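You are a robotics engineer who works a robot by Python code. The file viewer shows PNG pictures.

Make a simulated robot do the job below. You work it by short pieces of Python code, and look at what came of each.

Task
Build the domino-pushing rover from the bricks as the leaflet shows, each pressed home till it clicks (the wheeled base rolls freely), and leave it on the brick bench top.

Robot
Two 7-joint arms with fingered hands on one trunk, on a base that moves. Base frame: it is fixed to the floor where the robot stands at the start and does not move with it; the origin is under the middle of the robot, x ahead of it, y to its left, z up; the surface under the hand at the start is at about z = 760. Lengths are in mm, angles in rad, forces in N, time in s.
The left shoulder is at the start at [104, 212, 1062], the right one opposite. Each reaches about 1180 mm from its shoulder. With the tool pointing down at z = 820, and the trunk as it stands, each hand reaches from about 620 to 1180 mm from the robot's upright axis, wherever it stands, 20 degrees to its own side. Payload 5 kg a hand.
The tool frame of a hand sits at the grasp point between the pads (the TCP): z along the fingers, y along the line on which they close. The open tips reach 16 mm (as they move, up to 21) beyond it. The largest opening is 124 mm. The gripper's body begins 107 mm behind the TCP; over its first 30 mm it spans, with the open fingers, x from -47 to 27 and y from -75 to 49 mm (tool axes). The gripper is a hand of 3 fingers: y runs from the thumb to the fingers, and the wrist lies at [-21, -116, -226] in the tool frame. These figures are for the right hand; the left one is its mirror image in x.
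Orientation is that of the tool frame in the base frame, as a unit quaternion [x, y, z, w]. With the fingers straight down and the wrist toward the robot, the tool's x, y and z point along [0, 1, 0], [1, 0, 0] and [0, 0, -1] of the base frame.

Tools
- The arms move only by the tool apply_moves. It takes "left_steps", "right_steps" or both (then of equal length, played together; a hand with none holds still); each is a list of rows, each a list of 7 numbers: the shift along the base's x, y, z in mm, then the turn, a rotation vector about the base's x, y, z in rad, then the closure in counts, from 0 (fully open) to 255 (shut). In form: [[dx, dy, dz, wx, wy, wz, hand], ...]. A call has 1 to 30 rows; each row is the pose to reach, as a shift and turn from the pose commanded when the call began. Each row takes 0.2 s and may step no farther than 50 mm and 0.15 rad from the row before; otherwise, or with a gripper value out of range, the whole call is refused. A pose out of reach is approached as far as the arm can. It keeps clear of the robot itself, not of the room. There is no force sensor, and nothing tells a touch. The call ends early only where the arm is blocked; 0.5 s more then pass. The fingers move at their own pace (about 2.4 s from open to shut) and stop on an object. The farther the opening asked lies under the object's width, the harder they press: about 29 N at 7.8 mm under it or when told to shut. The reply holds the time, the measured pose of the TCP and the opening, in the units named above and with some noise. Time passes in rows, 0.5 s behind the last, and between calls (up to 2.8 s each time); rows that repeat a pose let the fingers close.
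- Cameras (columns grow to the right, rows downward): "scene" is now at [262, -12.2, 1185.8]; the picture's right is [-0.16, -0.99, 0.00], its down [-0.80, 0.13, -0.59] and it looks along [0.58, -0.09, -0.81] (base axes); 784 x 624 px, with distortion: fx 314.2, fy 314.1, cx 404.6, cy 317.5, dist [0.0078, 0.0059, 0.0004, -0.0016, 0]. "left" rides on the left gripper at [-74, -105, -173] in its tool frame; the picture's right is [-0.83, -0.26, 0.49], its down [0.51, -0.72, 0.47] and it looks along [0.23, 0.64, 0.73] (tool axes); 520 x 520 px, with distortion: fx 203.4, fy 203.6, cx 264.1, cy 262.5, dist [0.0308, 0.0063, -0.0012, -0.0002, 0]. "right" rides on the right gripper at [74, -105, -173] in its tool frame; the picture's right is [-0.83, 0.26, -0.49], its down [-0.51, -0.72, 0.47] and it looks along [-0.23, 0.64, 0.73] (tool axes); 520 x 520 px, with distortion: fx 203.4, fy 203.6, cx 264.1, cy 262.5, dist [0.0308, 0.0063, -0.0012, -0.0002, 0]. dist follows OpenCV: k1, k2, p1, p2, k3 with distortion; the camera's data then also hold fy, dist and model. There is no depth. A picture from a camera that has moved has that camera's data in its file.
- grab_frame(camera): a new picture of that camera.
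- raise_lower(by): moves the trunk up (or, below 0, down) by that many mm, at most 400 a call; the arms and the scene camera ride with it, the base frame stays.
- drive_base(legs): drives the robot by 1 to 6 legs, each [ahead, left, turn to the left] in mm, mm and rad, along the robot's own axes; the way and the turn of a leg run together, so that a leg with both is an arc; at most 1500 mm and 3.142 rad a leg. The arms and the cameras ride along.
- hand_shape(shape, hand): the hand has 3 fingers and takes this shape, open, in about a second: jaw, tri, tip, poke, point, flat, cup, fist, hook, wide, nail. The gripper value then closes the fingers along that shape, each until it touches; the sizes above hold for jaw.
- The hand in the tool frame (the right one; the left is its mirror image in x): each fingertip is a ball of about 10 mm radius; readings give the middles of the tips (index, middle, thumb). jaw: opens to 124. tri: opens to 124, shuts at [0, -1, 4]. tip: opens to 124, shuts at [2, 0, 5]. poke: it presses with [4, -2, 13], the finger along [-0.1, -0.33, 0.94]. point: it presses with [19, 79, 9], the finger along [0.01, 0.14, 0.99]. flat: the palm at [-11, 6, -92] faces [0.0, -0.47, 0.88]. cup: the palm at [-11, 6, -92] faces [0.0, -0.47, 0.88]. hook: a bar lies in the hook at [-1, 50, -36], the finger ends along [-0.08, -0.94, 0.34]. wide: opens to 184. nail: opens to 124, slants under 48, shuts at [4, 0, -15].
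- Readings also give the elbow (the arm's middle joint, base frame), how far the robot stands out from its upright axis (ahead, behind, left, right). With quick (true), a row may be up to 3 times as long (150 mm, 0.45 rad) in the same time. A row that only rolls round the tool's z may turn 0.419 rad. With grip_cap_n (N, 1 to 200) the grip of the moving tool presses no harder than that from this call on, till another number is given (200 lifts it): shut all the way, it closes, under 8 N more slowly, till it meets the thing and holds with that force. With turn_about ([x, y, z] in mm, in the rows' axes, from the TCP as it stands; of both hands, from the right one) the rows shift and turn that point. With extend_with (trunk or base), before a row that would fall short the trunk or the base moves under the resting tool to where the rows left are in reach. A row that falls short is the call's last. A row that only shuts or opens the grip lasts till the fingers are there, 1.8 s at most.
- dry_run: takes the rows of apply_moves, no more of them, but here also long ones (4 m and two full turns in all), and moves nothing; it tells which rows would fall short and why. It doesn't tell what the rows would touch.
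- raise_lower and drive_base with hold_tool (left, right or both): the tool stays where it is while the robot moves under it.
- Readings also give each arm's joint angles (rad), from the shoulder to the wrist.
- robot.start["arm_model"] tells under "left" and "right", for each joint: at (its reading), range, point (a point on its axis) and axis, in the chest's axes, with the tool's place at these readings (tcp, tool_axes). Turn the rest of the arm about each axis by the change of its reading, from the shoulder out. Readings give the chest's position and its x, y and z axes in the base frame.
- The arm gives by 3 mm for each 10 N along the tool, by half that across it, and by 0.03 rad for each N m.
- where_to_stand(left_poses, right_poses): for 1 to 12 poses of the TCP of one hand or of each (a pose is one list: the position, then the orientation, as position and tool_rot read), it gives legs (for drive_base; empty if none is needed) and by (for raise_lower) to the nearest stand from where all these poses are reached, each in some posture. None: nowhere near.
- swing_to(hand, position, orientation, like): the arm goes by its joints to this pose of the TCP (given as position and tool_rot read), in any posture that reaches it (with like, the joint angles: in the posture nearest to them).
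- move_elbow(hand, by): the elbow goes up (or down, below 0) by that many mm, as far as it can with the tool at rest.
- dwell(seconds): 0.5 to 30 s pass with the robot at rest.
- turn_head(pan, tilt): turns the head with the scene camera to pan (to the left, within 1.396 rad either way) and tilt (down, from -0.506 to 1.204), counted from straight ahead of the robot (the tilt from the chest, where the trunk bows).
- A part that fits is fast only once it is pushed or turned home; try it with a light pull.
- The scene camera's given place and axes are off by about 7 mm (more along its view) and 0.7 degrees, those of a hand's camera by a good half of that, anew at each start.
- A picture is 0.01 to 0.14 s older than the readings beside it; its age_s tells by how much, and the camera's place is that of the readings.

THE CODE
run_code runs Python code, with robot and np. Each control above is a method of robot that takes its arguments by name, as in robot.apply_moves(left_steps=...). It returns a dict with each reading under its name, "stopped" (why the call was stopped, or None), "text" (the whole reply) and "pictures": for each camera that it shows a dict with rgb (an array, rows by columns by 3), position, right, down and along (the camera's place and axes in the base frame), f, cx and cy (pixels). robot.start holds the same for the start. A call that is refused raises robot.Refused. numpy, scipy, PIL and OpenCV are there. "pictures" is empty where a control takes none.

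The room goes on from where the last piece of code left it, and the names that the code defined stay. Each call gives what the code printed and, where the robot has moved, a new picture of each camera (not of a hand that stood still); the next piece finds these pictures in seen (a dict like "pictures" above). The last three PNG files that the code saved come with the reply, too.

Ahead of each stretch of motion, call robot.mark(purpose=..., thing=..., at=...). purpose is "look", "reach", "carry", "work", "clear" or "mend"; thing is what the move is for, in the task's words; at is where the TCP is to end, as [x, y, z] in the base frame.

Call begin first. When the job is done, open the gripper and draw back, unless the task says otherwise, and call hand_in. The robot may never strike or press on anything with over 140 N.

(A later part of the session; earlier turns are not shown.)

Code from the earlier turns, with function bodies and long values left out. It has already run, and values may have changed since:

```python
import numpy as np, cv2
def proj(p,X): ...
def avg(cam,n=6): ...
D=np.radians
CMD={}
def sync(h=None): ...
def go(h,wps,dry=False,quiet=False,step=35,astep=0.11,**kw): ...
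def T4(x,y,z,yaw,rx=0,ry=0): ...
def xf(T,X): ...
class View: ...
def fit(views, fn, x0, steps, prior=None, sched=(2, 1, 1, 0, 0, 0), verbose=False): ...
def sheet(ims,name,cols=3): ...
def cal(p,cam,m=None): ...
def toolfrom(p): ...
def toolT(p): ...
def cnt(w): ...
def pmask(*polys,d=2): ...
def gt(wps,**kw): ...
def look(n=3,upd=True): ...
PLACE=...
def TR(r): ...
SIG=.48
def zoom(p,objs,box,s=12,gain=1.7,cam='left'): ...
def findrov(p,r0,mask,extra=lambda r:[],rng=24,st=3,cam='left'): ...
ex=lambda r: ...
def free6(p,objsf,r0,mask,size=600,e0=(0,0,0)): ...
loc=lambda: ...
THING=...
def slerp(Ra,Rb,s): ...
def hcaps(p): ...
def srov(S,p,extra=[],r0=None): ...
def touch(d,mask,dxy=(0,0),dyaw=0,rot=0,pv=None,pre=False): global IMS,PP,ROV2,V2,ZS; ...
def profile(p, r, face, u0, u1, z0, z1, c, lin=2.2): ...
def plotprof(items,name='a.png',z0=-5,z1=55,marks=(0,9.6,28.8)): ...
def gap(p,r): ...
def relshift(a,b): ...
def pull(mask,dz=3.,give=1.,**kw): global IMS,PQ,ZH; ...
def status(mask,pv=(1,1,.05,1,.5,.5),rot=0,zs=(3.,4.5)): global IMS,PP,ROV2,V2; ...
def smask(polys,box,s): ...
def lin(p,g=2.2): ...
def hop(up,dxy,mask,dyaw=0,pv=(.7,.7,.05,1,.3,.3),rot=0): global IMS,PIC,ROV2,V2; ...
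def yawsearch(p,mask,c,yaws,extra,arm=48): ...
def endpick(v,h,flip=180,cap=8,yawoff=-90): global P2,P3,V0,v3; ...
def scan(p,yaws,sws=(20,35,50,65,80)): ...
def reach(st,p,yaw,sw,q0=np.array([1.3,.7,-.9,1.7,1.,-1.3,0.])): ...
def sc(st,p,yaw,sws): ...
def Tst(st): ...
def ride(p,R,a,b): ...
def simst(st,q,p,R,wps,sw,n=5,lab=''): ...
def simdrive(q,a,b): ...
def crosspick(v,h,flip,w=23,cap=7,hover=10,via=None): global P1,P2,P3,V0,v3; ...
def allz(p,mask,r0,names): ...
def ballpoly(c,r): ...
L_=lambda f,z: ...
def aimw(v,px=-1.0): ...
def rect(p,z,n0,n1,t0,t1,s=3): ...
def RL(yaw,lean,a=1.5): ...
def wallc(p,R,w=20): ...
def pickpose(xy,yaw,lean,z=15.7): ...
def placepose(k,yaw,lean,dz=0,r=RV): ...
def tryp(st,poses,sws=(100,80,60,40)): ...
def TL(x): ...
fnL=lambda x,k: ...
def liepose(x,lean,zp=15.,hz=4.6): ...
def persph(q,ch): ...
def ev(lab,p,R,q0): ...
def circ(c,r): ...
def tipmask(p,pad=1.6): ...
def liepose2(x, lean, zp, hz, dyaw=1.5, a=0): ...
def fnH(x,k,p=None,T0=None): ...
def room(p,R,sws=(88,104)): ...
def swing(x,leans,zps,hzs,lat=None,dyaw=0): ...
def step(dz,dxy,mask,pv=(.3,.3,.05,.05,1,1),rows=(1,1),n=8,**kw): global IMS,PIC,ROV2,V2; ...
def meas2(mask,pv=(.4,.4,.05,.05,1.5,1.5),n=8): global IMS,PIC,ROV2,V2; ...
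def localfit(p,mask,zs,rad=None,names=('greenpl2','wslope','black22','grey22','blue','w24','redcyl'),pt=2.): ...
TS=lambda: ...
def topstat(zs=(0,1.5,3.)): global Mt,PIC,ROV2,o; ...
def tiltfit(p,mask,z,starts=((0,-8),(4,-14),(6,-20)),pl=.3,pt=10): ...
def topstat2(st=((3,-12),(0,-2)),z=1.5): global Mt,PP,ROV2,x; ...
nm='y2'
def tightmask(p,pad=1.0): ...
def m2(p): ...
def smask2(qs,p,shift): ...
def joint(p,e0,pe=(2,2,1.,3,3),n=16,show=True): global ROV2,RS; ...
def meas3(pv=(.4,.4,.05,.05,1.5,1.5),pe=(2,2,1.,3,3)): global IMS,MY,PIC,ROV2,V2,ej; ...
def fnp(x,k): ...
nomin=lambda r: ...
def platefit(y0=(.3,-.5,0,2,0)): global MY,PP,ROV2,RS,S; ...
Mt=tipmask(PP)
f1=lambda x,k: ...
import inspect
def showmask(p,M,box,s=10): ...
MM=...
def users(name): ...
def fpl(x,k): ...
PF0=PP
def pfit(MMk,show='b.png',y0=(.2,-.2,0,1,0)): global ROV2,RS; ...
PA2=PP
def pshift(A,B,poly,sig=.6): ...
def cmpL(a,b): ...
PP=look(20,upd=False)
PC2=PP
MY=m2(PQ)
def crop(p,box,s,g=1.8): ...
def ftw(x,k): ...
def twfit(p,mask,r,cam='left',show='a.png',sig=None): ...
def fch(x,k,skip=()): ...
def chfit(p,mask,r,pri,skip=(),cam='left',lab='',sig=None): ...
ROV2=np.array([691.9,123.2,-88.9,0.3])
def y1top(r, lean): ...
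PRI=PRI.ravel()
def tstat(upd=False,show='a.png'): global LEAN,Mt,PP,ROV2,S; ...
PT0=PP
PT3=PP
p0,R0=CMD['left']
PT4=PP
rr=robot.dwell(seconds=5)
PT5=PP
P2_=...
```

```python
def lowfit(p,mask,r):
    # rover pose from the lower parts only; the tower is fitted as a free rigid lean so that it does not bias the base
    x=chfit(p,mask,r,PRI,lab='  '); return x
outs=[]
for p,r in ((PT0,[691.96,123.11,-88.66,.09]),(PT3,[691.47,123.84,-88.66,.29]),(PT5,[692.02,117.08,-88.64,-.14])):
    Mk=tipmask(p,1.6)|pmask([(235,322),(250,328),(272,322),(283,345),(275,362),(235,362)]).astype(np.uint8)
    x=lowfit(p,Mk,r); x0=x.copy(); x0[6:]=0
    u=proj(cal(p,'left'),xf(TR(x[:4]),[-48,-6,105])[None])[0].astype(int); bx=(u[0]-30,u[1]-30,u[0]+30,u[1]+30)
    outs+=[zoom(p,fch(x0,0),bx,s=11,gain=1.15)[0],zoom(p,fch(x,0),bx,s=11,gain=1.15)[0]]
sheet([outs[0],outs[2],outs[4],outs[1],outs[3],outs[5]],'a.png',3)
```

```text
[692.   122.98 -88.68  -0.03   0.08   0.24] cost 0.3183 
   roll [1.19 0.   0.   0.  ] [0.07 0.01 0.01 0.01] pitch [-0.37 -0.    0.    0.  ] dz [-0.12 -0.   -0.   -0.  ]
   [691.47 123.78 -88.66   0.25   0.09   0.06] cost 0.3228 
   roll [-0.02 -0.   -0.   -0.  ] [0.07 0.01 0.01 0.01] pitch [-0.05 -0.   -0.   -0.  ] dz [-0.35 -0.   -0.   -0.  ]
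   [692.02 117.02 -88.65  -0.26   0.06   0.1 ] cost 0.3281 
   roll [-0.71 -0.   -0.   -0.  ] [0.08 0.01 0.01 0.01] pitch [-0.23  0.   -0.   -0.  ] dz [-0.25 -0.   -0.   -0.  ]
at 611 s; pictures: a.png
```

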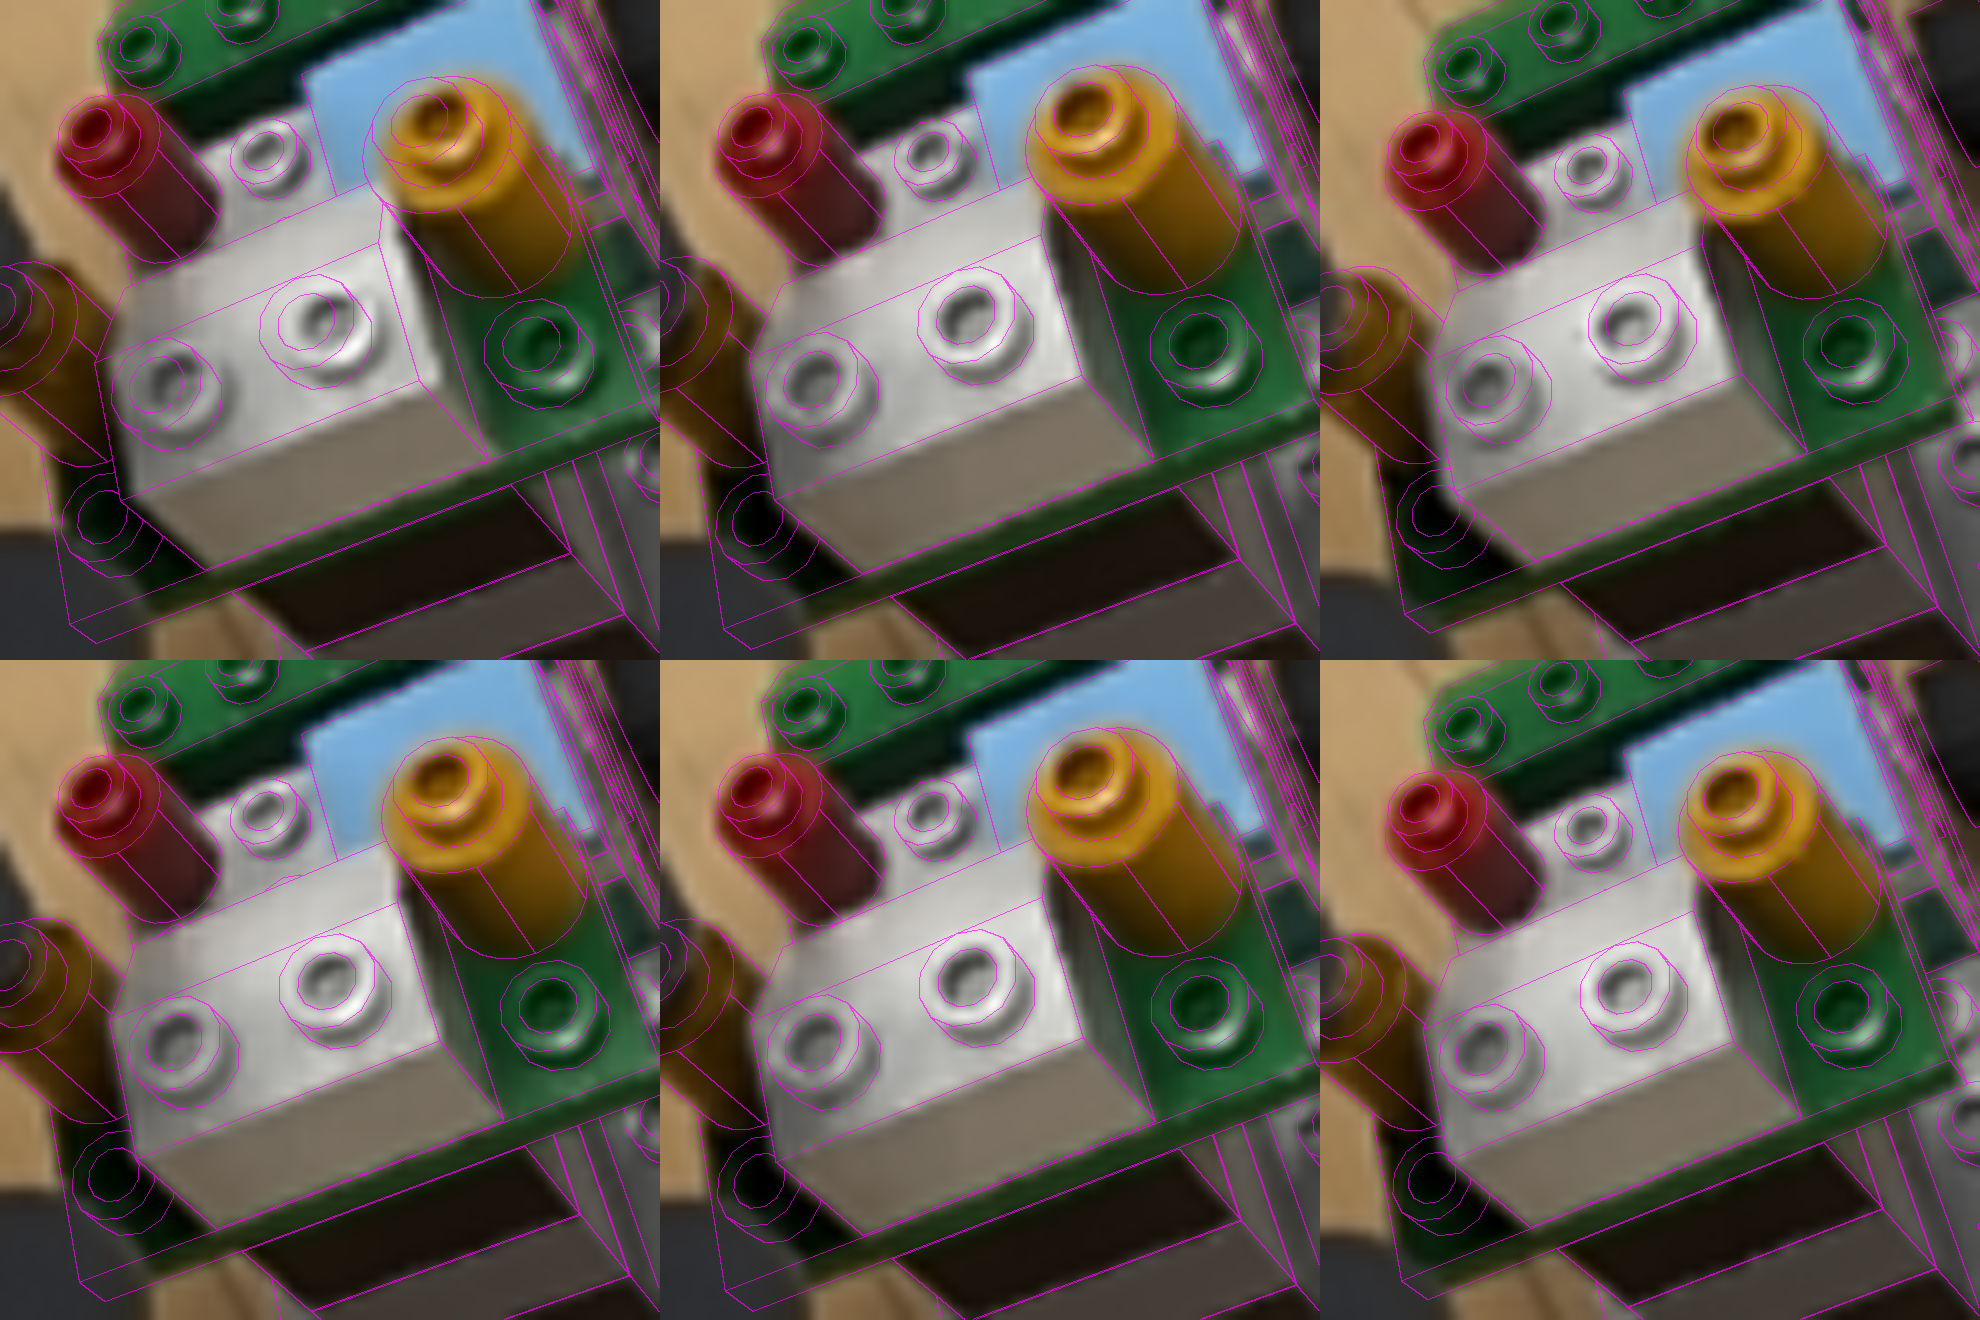

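```python
ROV2=np.array([692.02,117.05,-88.7,-.2]); LEAN=-.72
def y2c(r,lean):
    P_=np.array(PLACE['dg22']); A=TR(r)@T4(*P_,0)@T4(0,0,0,0,D(lean),0)@T4(*(-P_),0); return xf(A,np.array(PLACE['y2'])+[0,0,15.2])
t,R=toolfrom(PT5); PINC=np.array([-3.2,-1,-3.7])
tg=y2c(ROV2,LEAN)-R@PINC; print(tg)
robot.mark(purpose='reach',thing=THING[nm],at=[float(v) for v in tg])
gt([(np.array([700,174,916.]),None,None,24),(tg+[3,3,21],None,None,30),(tg+[-3.5,0,10],None,None,14),(tg+[-.4,0,.2],None,None,10)],quiet=True,grip_cap_n=7)
PP=look(20); S=avg('scene',20)
r=findrov(PP,ROV2,MM,rng=6,st=1); xx,_=free6(PP,loc(),r,MM|circ((268,305),14)); ROV2=xx[:4].copy()
x=chfit(PP,MM,ROV2,PRI,lab='now'); PU0=PP
x_=chfit(PF0,MM,[691.85,121.26,-89.27,.54],PRI,lab='same view when it leaned 1.3 deg')
print('pinch point minus brick centre',xf(toolT(PP),PINC)-y2c(x[:4],LEAN))
sheet(zoom(PP,nomin(x[:4]),(240,270,320,350),s=9,gain=1.8),'a.png',2)
```

```text
[671.33 155.8  892.43]
  true [672.22 153.53 893.83] yaw -82.34 tilt [-1.48 -2.28] cmd-true [0.63 1.42 0.35]
  roll search [(0.141, 0.0), (0.141, 1.0), (0.164, -1.0), (0.185, 2.0)]
rover x,y,yaw,dz,roll,pitch [692.51 116.32 -88.62   0.05   0.01   0.16] rms 8.7
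now [692.47 116.19 -88.59   0.01   0.06   0.03] cost 0.2210 
   roll [-0.76 -0.   -0.   -0.  ] [0.1  0.01 0.01 0.01] pitch [-0.12  0.    0.    0.  ] dz [-0.06 -0.   -0.   -0.  ]
same view when it leaned 1.3 deg [691.86 121.46 -89.27   0.81   0.14   0.13] cost 0.2130 
   roll [1.05 0.   0.   0.  ] [0.1  0.01 0.01 0.01] pitch [0.02 0.   0.   0.  ] dz [-0.03 -0.   -0.   -0.  ]
pinch point minus brick centre [ 0.53 -1.36  1.19]
at 613 s; pictures: scene, left, a.png
```

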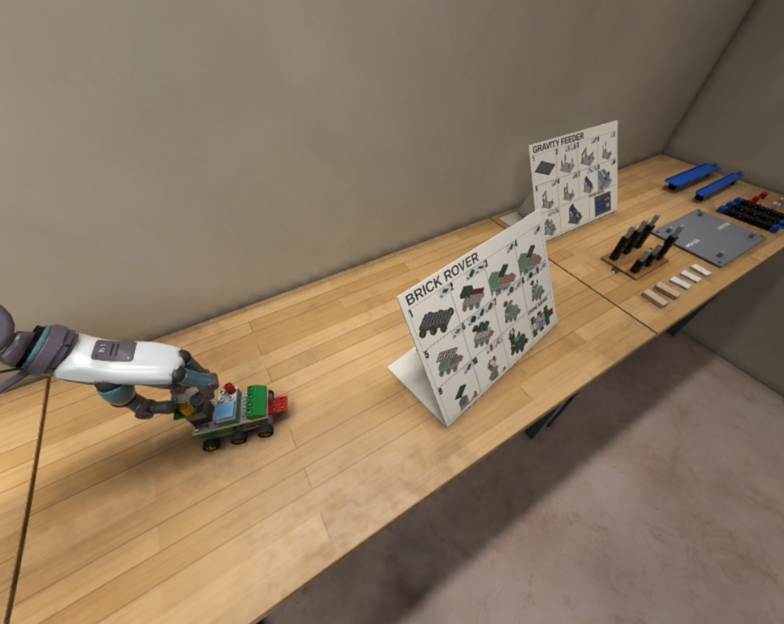

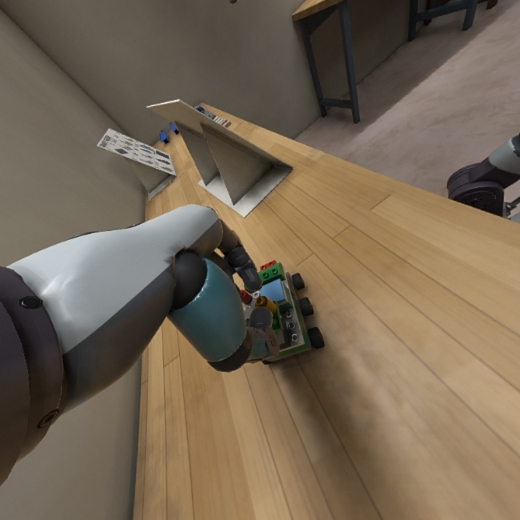

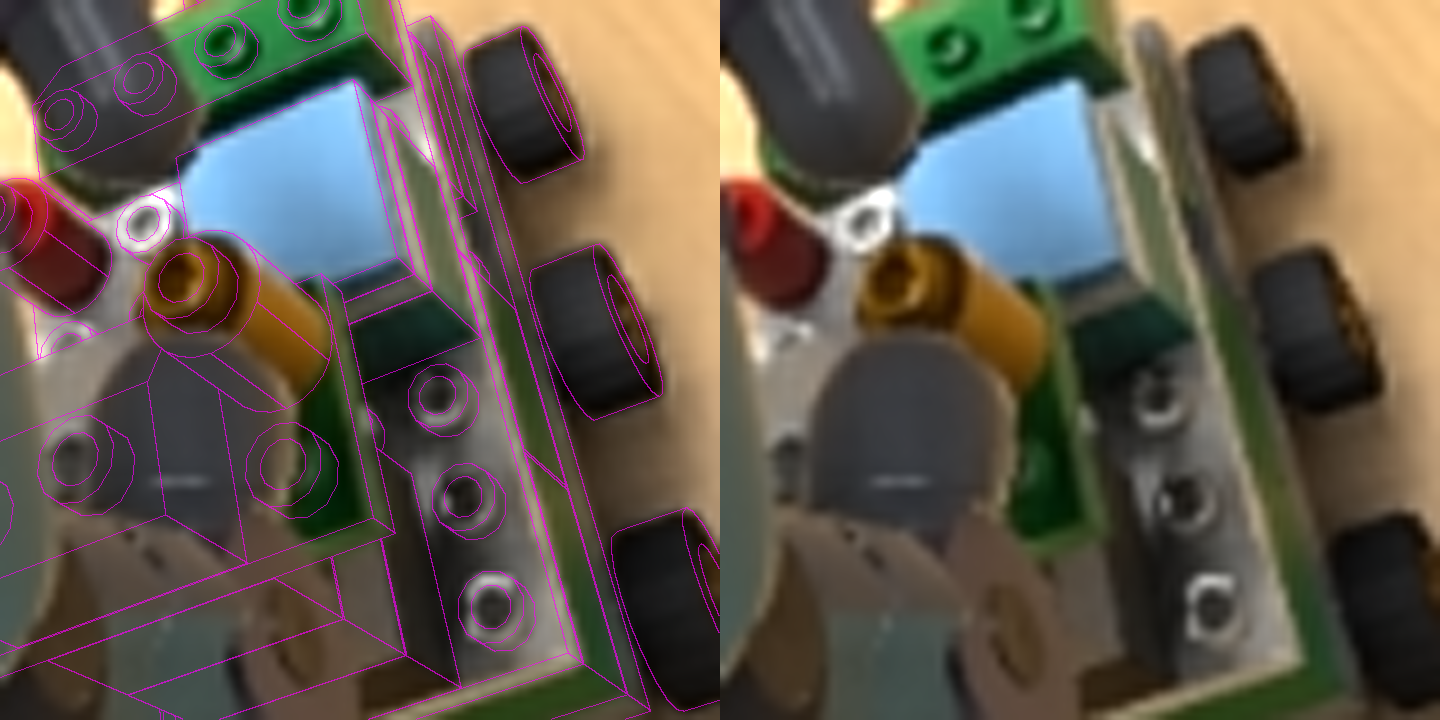

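```python
ROV2=x[:4].copy(); p0,R0=CMD['left']
go('left',[(p0+[-.6,.2,-1.1],None,None,8),(None,None,255)],quiet=True,grip_cap_n=7)
def ustat(upd=False,show='a.png'):
    global PP,S,ROV2,LEAN,MY
    PP=look(20,upd=upd); S=avg('scene',20); MY=m2(PP)
    r=findrov(PP,ROV2,MY,rng=6,st=1); x=chfit(PP,MY,r,PRI,lab='rover'); ROV2=x[:4].copy(); LEAN=x[6]
    print('   pinch point minus brick centre',(xf(toolT(PP),PINC)-y2c(ROV2,LEAN)).round(2),PP['rd']['left_fingertips'],PP['rd']['left_width'],'hand over rover %.2f cmd %.2f'%(toolfrom(PP)[0][2]-ROV2[3],CMD['left'][0][2]))
    sheet(zoom(PP,nomin(ROV2),(240,270,320,350),s=9,gain=1.8),show,2); return x
x=ustat(upd=True); PU1=PP
print('earlier gripped states:'); _=chfit(PA2,m2(PA2),[692.85,123.06,-89.26,.46],PRI,lab='unloaded'); _=chfit(PC2,m2(PC2),[693.32,122.49,-89.26,-.19],PRI,lab='15 N')
```

```text
true [671.53 153.96 893.52] yaw -82.38 tilt [-1.44 -2.24] cmd-true [ 0.72  1.19 -0.43]
  roll search [(0.12, -1.0), (0.129, -2.0), (0.151, 0.0), (0.158, -3.0)]
rover [691.94 117.37 -88.7    0.41   0.1   -0.01] cost 0.2099 
   roll [-0.8 -0.  -0.  -0. ] [0.11 0.01 0.01 0.01] pitch [0.06 0.   0.   0.  ] dz [-0.01 -0.   -0.   -0.  ]
   pinch point minus brick centre [ 0.17 -2.17  0.44] [[-6.1, 11.7, -13.9], [12.6, -3.9, -62.7], [-2.7, -17.4, -17.2]] 7.7 hand over rover 893.11 cmd 893.08
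earlier gripped states:
unloaded [692.82 123.17 -89.28   0.61   0.02   0.04] cost 0.1997 
   roll [ 1.08 -0.   -0.    0.  ] [0.1  0.01 0.01 0.01] pitch [0.4 0.  0.  0. ] dz [0.13 0.   0.   0.  ]
15 N [693.39 122.48 -89.27  -0.12   0.12  -0.03] cost 0.1970 
   roll [ 1.35 -0.   -0.   -0.  ] [0.1  0.01 0.01 0.01] pitch [-0.07  0.    0.    0.  ] dz [0.15 0.   0.   0.  ]
at 614 s; pictures: scene, left, a.png
```

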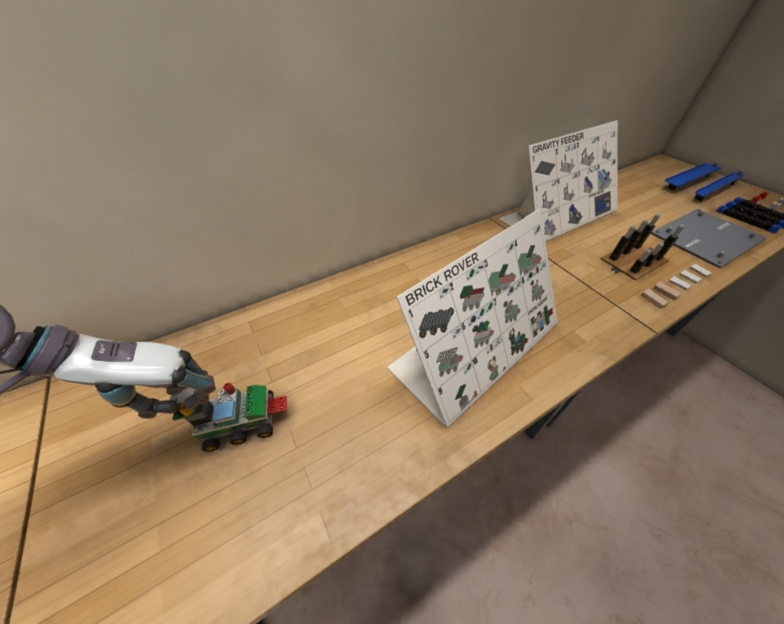

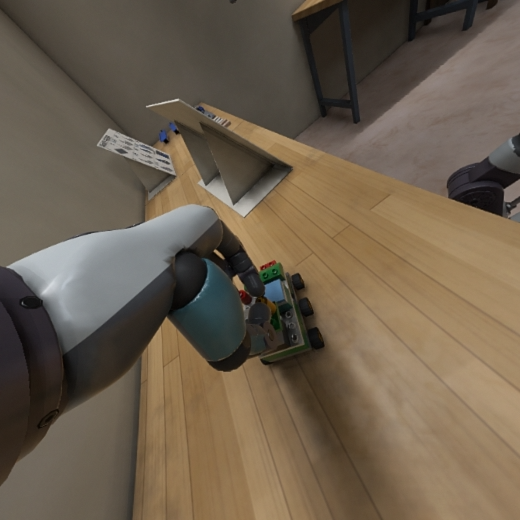

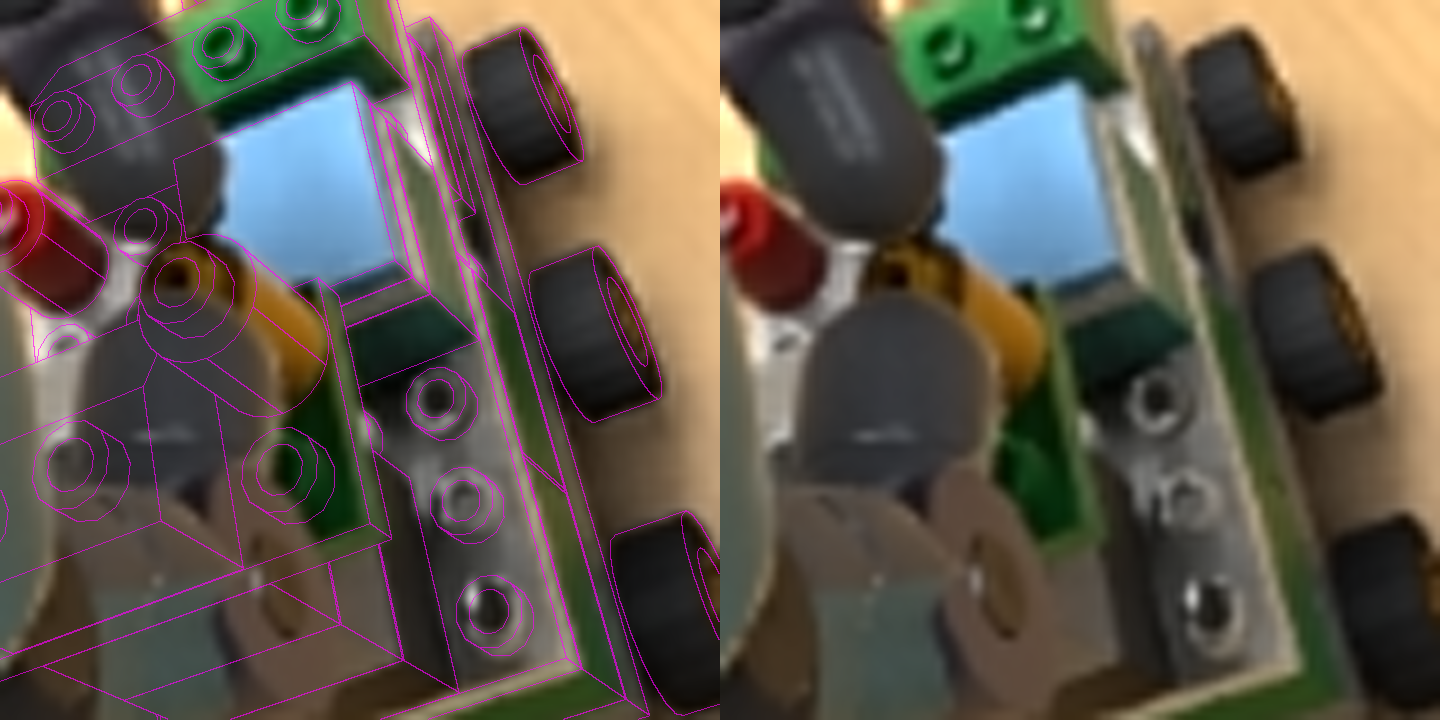

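```python
p0,R0=CMD['left']; PZ0=p0.copy()
robot.mark(purpose='mend',thing='rover tower, pressed home at the near yellow round brick',at=[float(v) for v in toolfrom(PP)[0]-[0,0,1]])
go('left',[(p0+[0,0,-2.5],None,None,1.3)],quiet=True,grip_cap_n=8)
x=ustat(); PU2=PP
```

```text
true [670.85 154.17 893.13] yaw -82.28 tilt [-1.39 -2.28] cmd-true [ 1.41  0.99 -2.55]
  roll search [(0.12, -1.0), (0.122, 0.0), (0.143, -2.0), (0.163, 1.0)]
rover [692.18 117.78 -88.66   0.37   0.07  -0.05] cost 0.2020 
   roll [-0.15 -0.   -0.   -0.  ] [0.1  0.01 0.01 0.01] pitch [ 0.19  0.   -0.   -0.  ] dz [-0.04 -0.   -0.   -0.  ]
   pinch point minus brick centre [ 0.17 -2.33  0.35] [[-6.1, 11.7, -13.9], [11.5, -4.2, -70.0], [-2.9, -16.5, -15.6]] 7.2 hand over rover 892.75 cmd 890.58
at 615 s; pictures: scene, a.png
```

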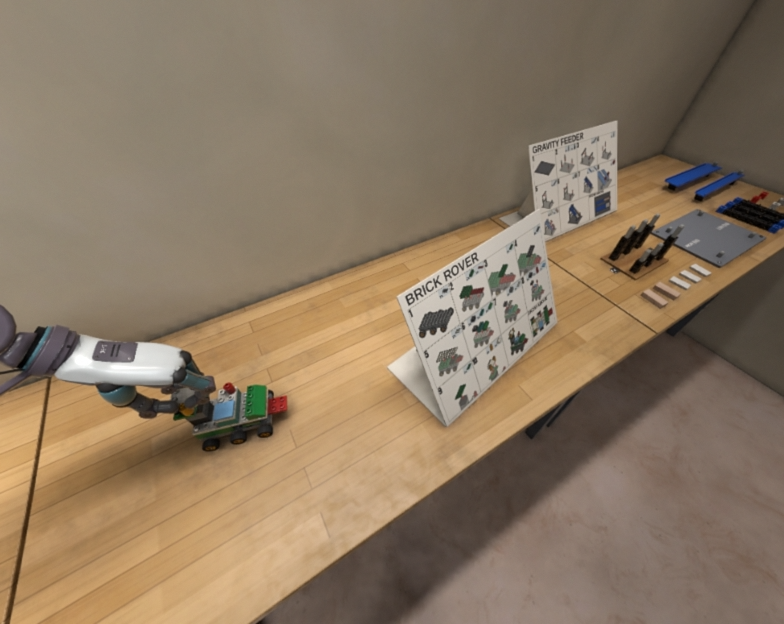

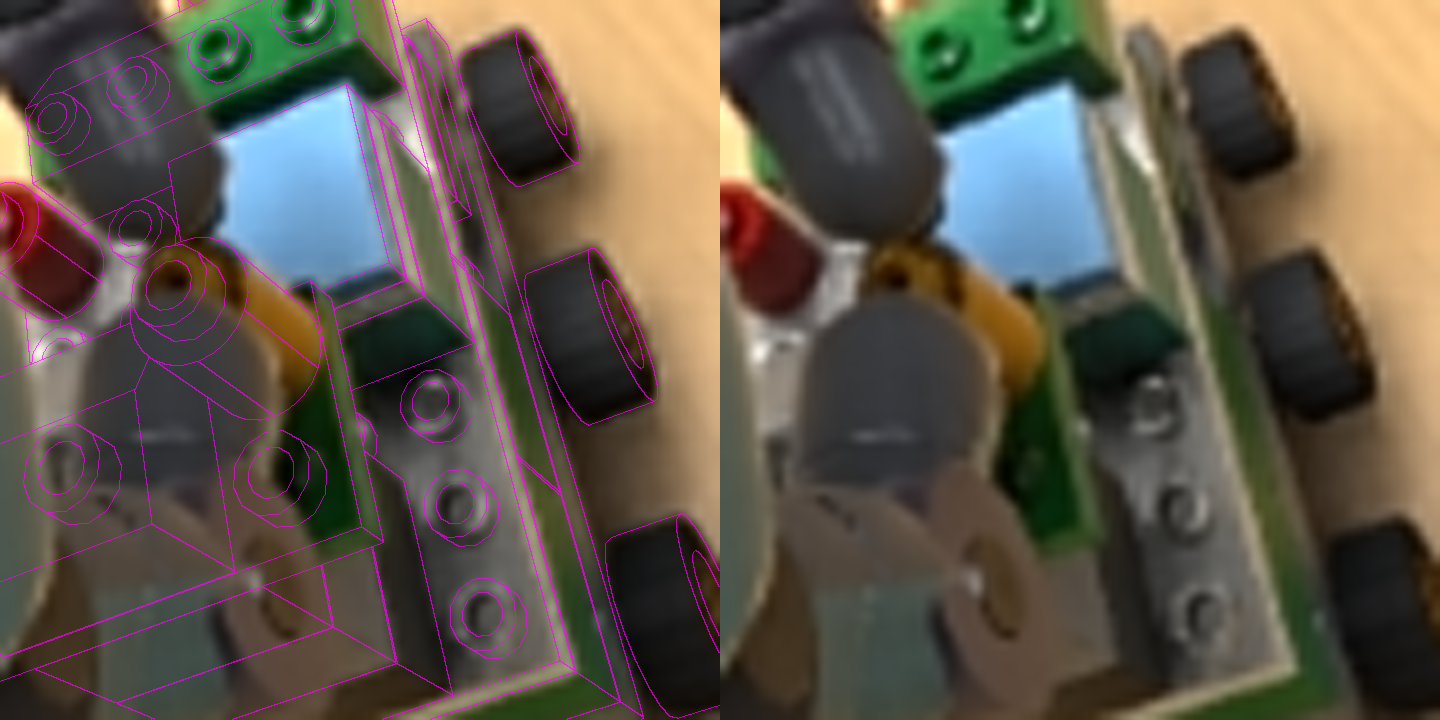

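```python
p0,R0=CMD['left']
go('left',[(p0+[0,0,-1.0],None,None,1.3)],quiet=True,grip_cap_n=9)
x=ustat(); PU3=PP
```

```text
true [670.64 153.48 892.3 ] yaw -82.33 tilt [-1.46 -2.31] cmd-true [ 1.62  1.67 -2.72]
  roll search [(0.123, 1.0), (0.131, 0.0), (0.152, 2.0), (0.156, -1.0)]
rover [691.95 117.01 -88.67   0.48   0.01  -0.04] cost 0.2058 
   roll [0.06 0.   0.   0.  ] [0.11 0.01 0.01 0.01] pitch [ 0.12  0.   -0.   -0.  ] dz [-0.06 -0.   -0.   -0.  ]
   pinch point minus brick centre [ 0.49 -2.24 -0.48] [[-6.1, 11.7, -13.9], [11.8, -2.2, -70.8], [-3.3, -16.5, -17.4]] 7.9 hand over rover 891.82 cmd 889.58
at 616 s; pictures: scene, a.png
```

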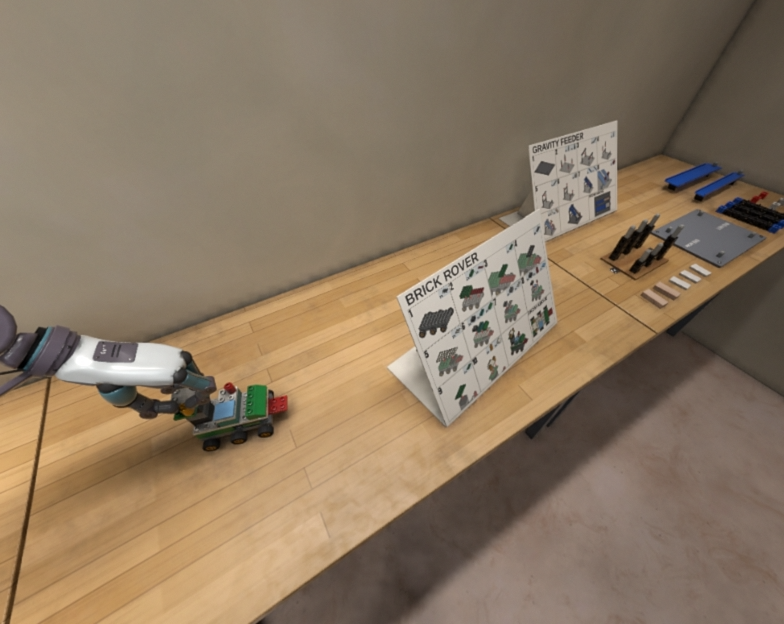

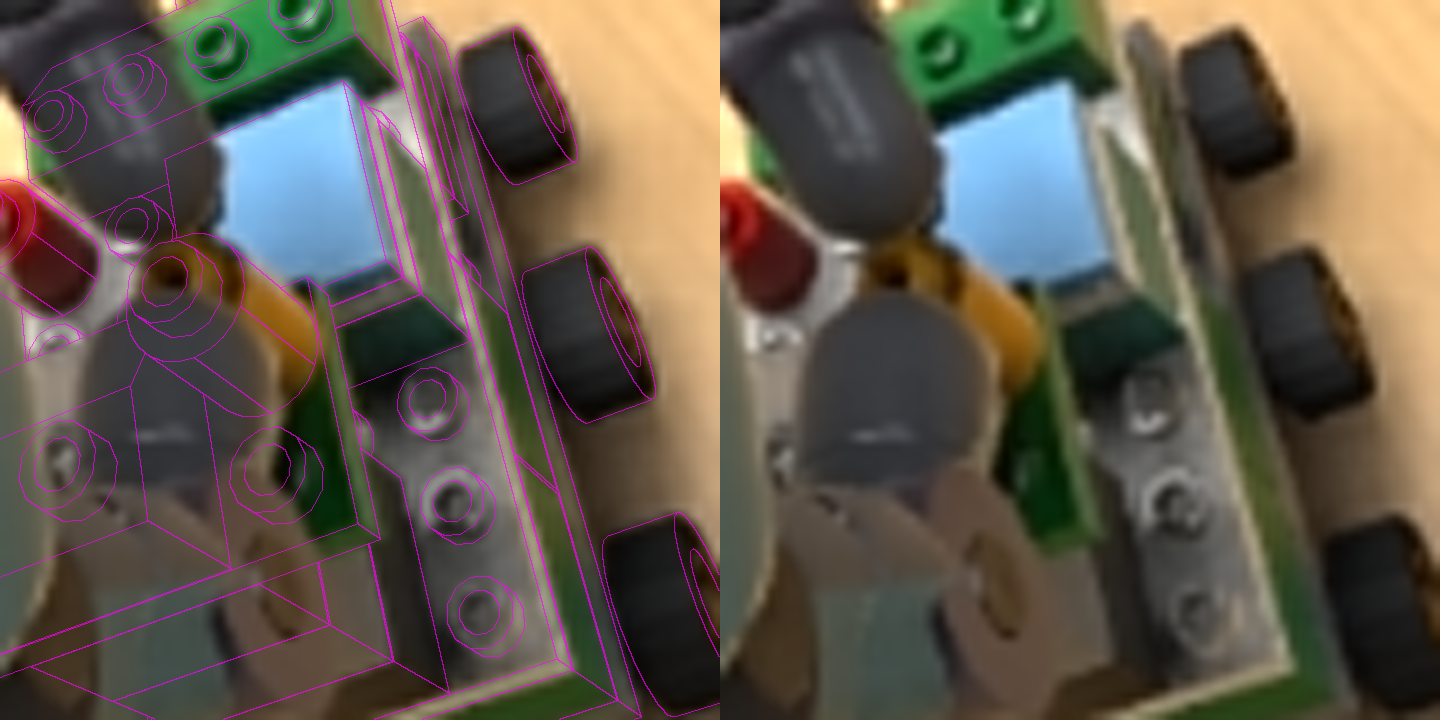

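```python
p0,R0=CMD['left']
robot.mark(purpose='work',thing=THING[nm],at=[float(v) for v in toolfrom(PP)[0]+[0,0,4]])
go('left',[(np.r_[p0[0]-.2,p0[1],893],None,None,3.5),(np.r_[p0[0]-.6,p0[1],896.8],None,None,4)],quiet=True,grip_cap_n=8)
PQ=look(20,upd=False); S=avg('scene',20); MY=m2(PQ)
r0=findrov(PQ,ROV2,MY,rng=6,st=1.5); x6,IMS=free6(PQ,loc(),r0,MY|circ((268,305),14),e0=(1,0,0))
print('seat rose %.2f'%(x6[3]-D(x6[5])*PLACE[nm][0]+D(x6[4])*PLACE[nm][1]),' hand rose %.2f'%(toolfrom(PQ)[0][2]-893.1))
pri=np.full((4,3),.01); pri[0]=[3,2,3]
fn=lambda x,k:fch(x,k); x0=np.r_[x6,np.zeros(12)]; v=View(cal(PQ,'left'),fn(x0,0),mask=MY,sig=SIG,pad=6,SS=6)
x,sd=fit([v],fn,x0,(.3,)*6+(.5,.5,.3)*4,prior=np.r_[3,3,2,2,2,2,pri.ravel()],sched=(1,1,0,0,0,0)); print('rover',x[:6].round(2),'tower roll, pitch, gap',x[6:9].round(2),sd[6:9].round(2))
x0=x.copy(); x0[6:]=0
sheet(zoom(PQ,fch(x0,0),(240,270,330,360),s=9,gain=1.8),'a.png',2)
```

```text
true [670.06 154.34 896.86] yaw -82.25 tilt [-1.44 -2.2 ] cmd-true [ 1.6   0.81 -0.06]
  roll search [(0.157, -1.5), (0.162, -3.0), (0.176, -4.5), (0.198, -6.0)]
rover x,y,yaw,dz,roll,pitch [691.69 121.42 -88.42   1.62  -0.08   2.19] rms 7.8
seat rose 3.18  hand rose 3.76
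rover [691.7  121.33 -88.48   1.62  -0.03   2.11] tower roll, pitch, gap [-0.1   0.03 -0.5 ] [0.11 0.15 0.22]
at 617 s; pictures: scene, left, a.png
```

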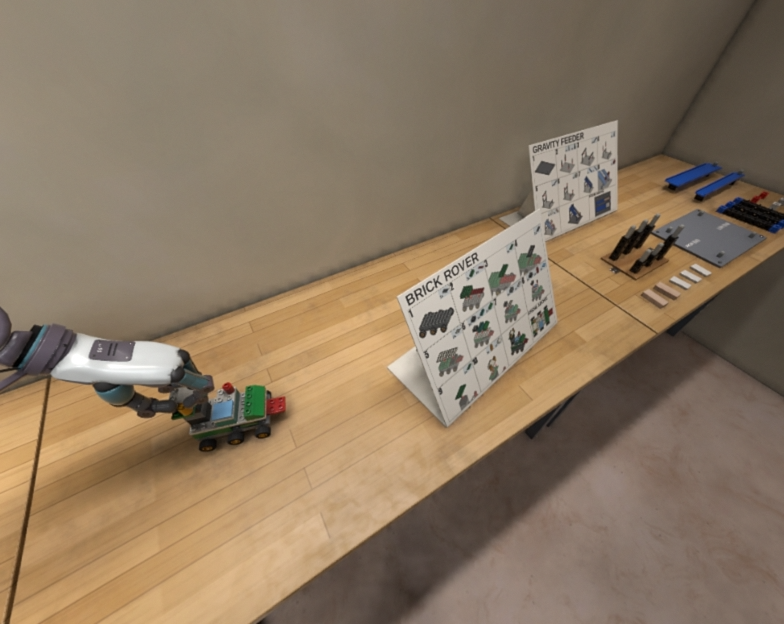

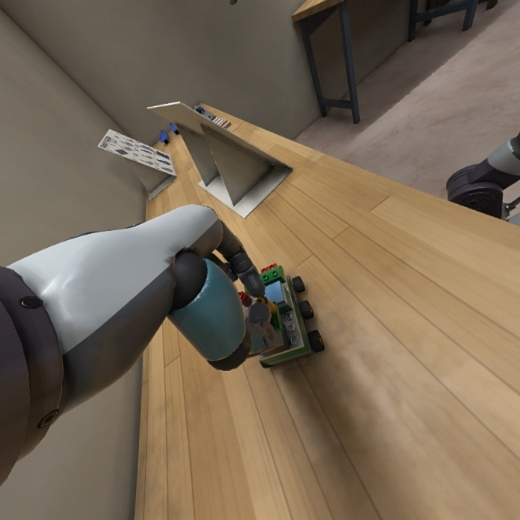

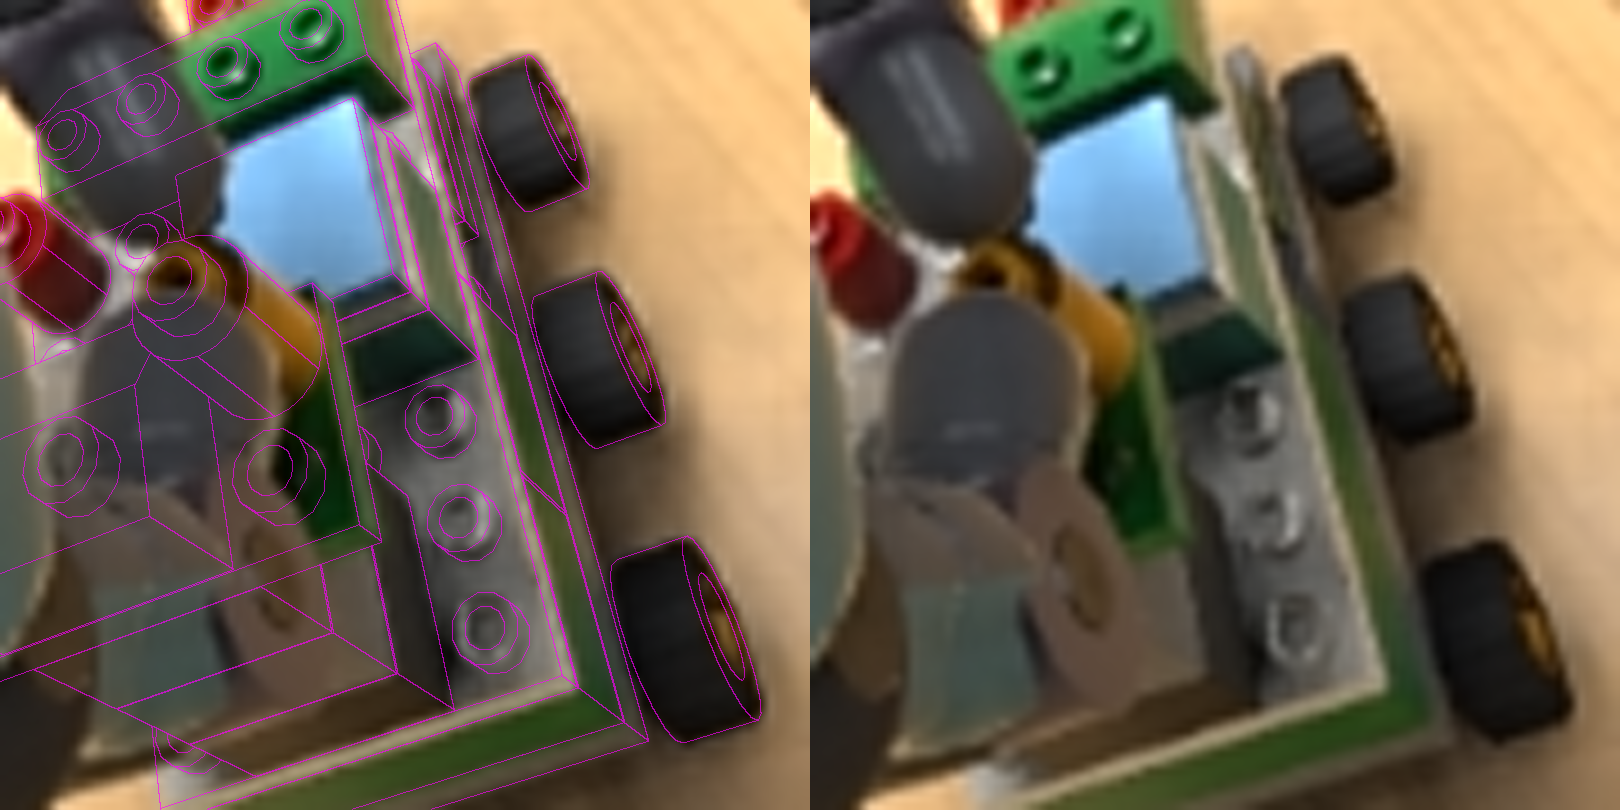

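```python
p0,R0=CMD['left']; PV=np.array([722.,192.,934.])
robot.mark(purpose='clear',thing='domino-pushing rover',at=[float(v) for v in PV])
go('left',[(np.r_[p0[0],p0[1],893.4],None,None,2),(None,None,cnt(21.5))],quiet=True,grip_cap_n=8)
go('left',[(np.r_[p0[0]-2.5,p0[1]+.5,903],None,None,11),(np.r_[p0[0]-1,p0[1]+1,921],None,None,20),(np.r_[p0[0]+18,p0[1]+14,930],None,None,30),(PV,None,None,30)],quiet=True)
ROV2=np.array([691.9,118.,-88.5,0]); x=tstat(upd=True); PV2=PP
x=chfit(PP,Mt,ROV2,np.tile([1,.5,.2],4),lab='all joints')
xT=twfit(PP,Mt,ROV2,show='b.png')
_=allz(PP,Mt,ROV2,['gslope','teal','w24','blue','redcyl','wslope','y1','y2'])
```

```text
true [721.77 193.43 933.5 ] yaw -82.22 tilt [-1.48 -2.19] cmd-true [ 0.23 -1.43  0.5 ]
  roll search [(0.153, 0.0), (0.189, -1.0), (0.232, 1.0), (0.28, -2.0)]
rover [692.36 118.14 -88.55  -0.34   0.22   0.21] cost 0.3126 
   roll [-0.16 -0.   -0.   -0.  ] [0.07 0.01 0.01 0.01] pitch [-0.14  0.    0.    0.  ] dz [-0.3 -0.  -0.  -0. ]
   ball minus its rest on y1 (rover axes) [-12.96   5.02  34.7 ]  vs upright [-12.96   5.29  34.63] index [-4.8, 21.7, -13.7] hand over rover 933.84 cmd 934.00
all joints [692.37 118.26 -88.63  -0.17   0.17   0.2 ] cost 0.3140 
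   roll [ 0.99 -0.84 -0.83  0.18] [0.15 0.25 0.26 0.2 ] pitch [-0.09 -0.14  0.09  0.01] dz [-0.08 -0.07 -0.06 -0.07]
[692.25 118.4  -88.67   0.05   0.03   0.17] [0.05 0.08 0.04 0.11 0.05 0.04] cost 0.304
  dg22      dx,dy,dz,roll [-0.01 -0.98  0.15 -1.5 ] [0.19 0.18 0.37 0.71]
  grey22    dx,dy,dz,roll [-0.14 -0.46 -0.17  0.47] [0.17 0.2  0.41 0.99]
  black22   dx,dy,dz,roll [ 0.04 -0.39 -0.33  0.57] [0.18 0.2  0.36 0.73]
  greenpl2  dx,dy,dz,roll [ 0.18 -0.23 -0.81 -0.56] [0.17 0.13 0.3  0.32]
  wslope    dx,dy,dz,roll [-0.23 -0.34  0.01 -0.24] [0.15 0.13 0.25 0.25]
  y1        dx,dy,dz,roll [-0.14  0.3  -0.23  1.83] [0.22 0.29 0.33 0.82]
  y2        dx,dy,dz,roll [-0.19 -0.28 -0.29 -0.2 ] [0.21 0.17 0.3  0.48]
[692.23 117.9  -88.54  -0.83] {'gslope': (0.01, 0.14), 'teal': (-0.94, 0.32), 'w24': (0.57, 0.13), 'blue': (0.69, 0.11), 'redcyl': (0.29, 0.16), 'wslope': (0.33, 0.09), 'y1': (0.28, 0.18), 'y2': (-0.01, 0.12)}
at 621 s; pictures: scene, left, a.png, b.png
```

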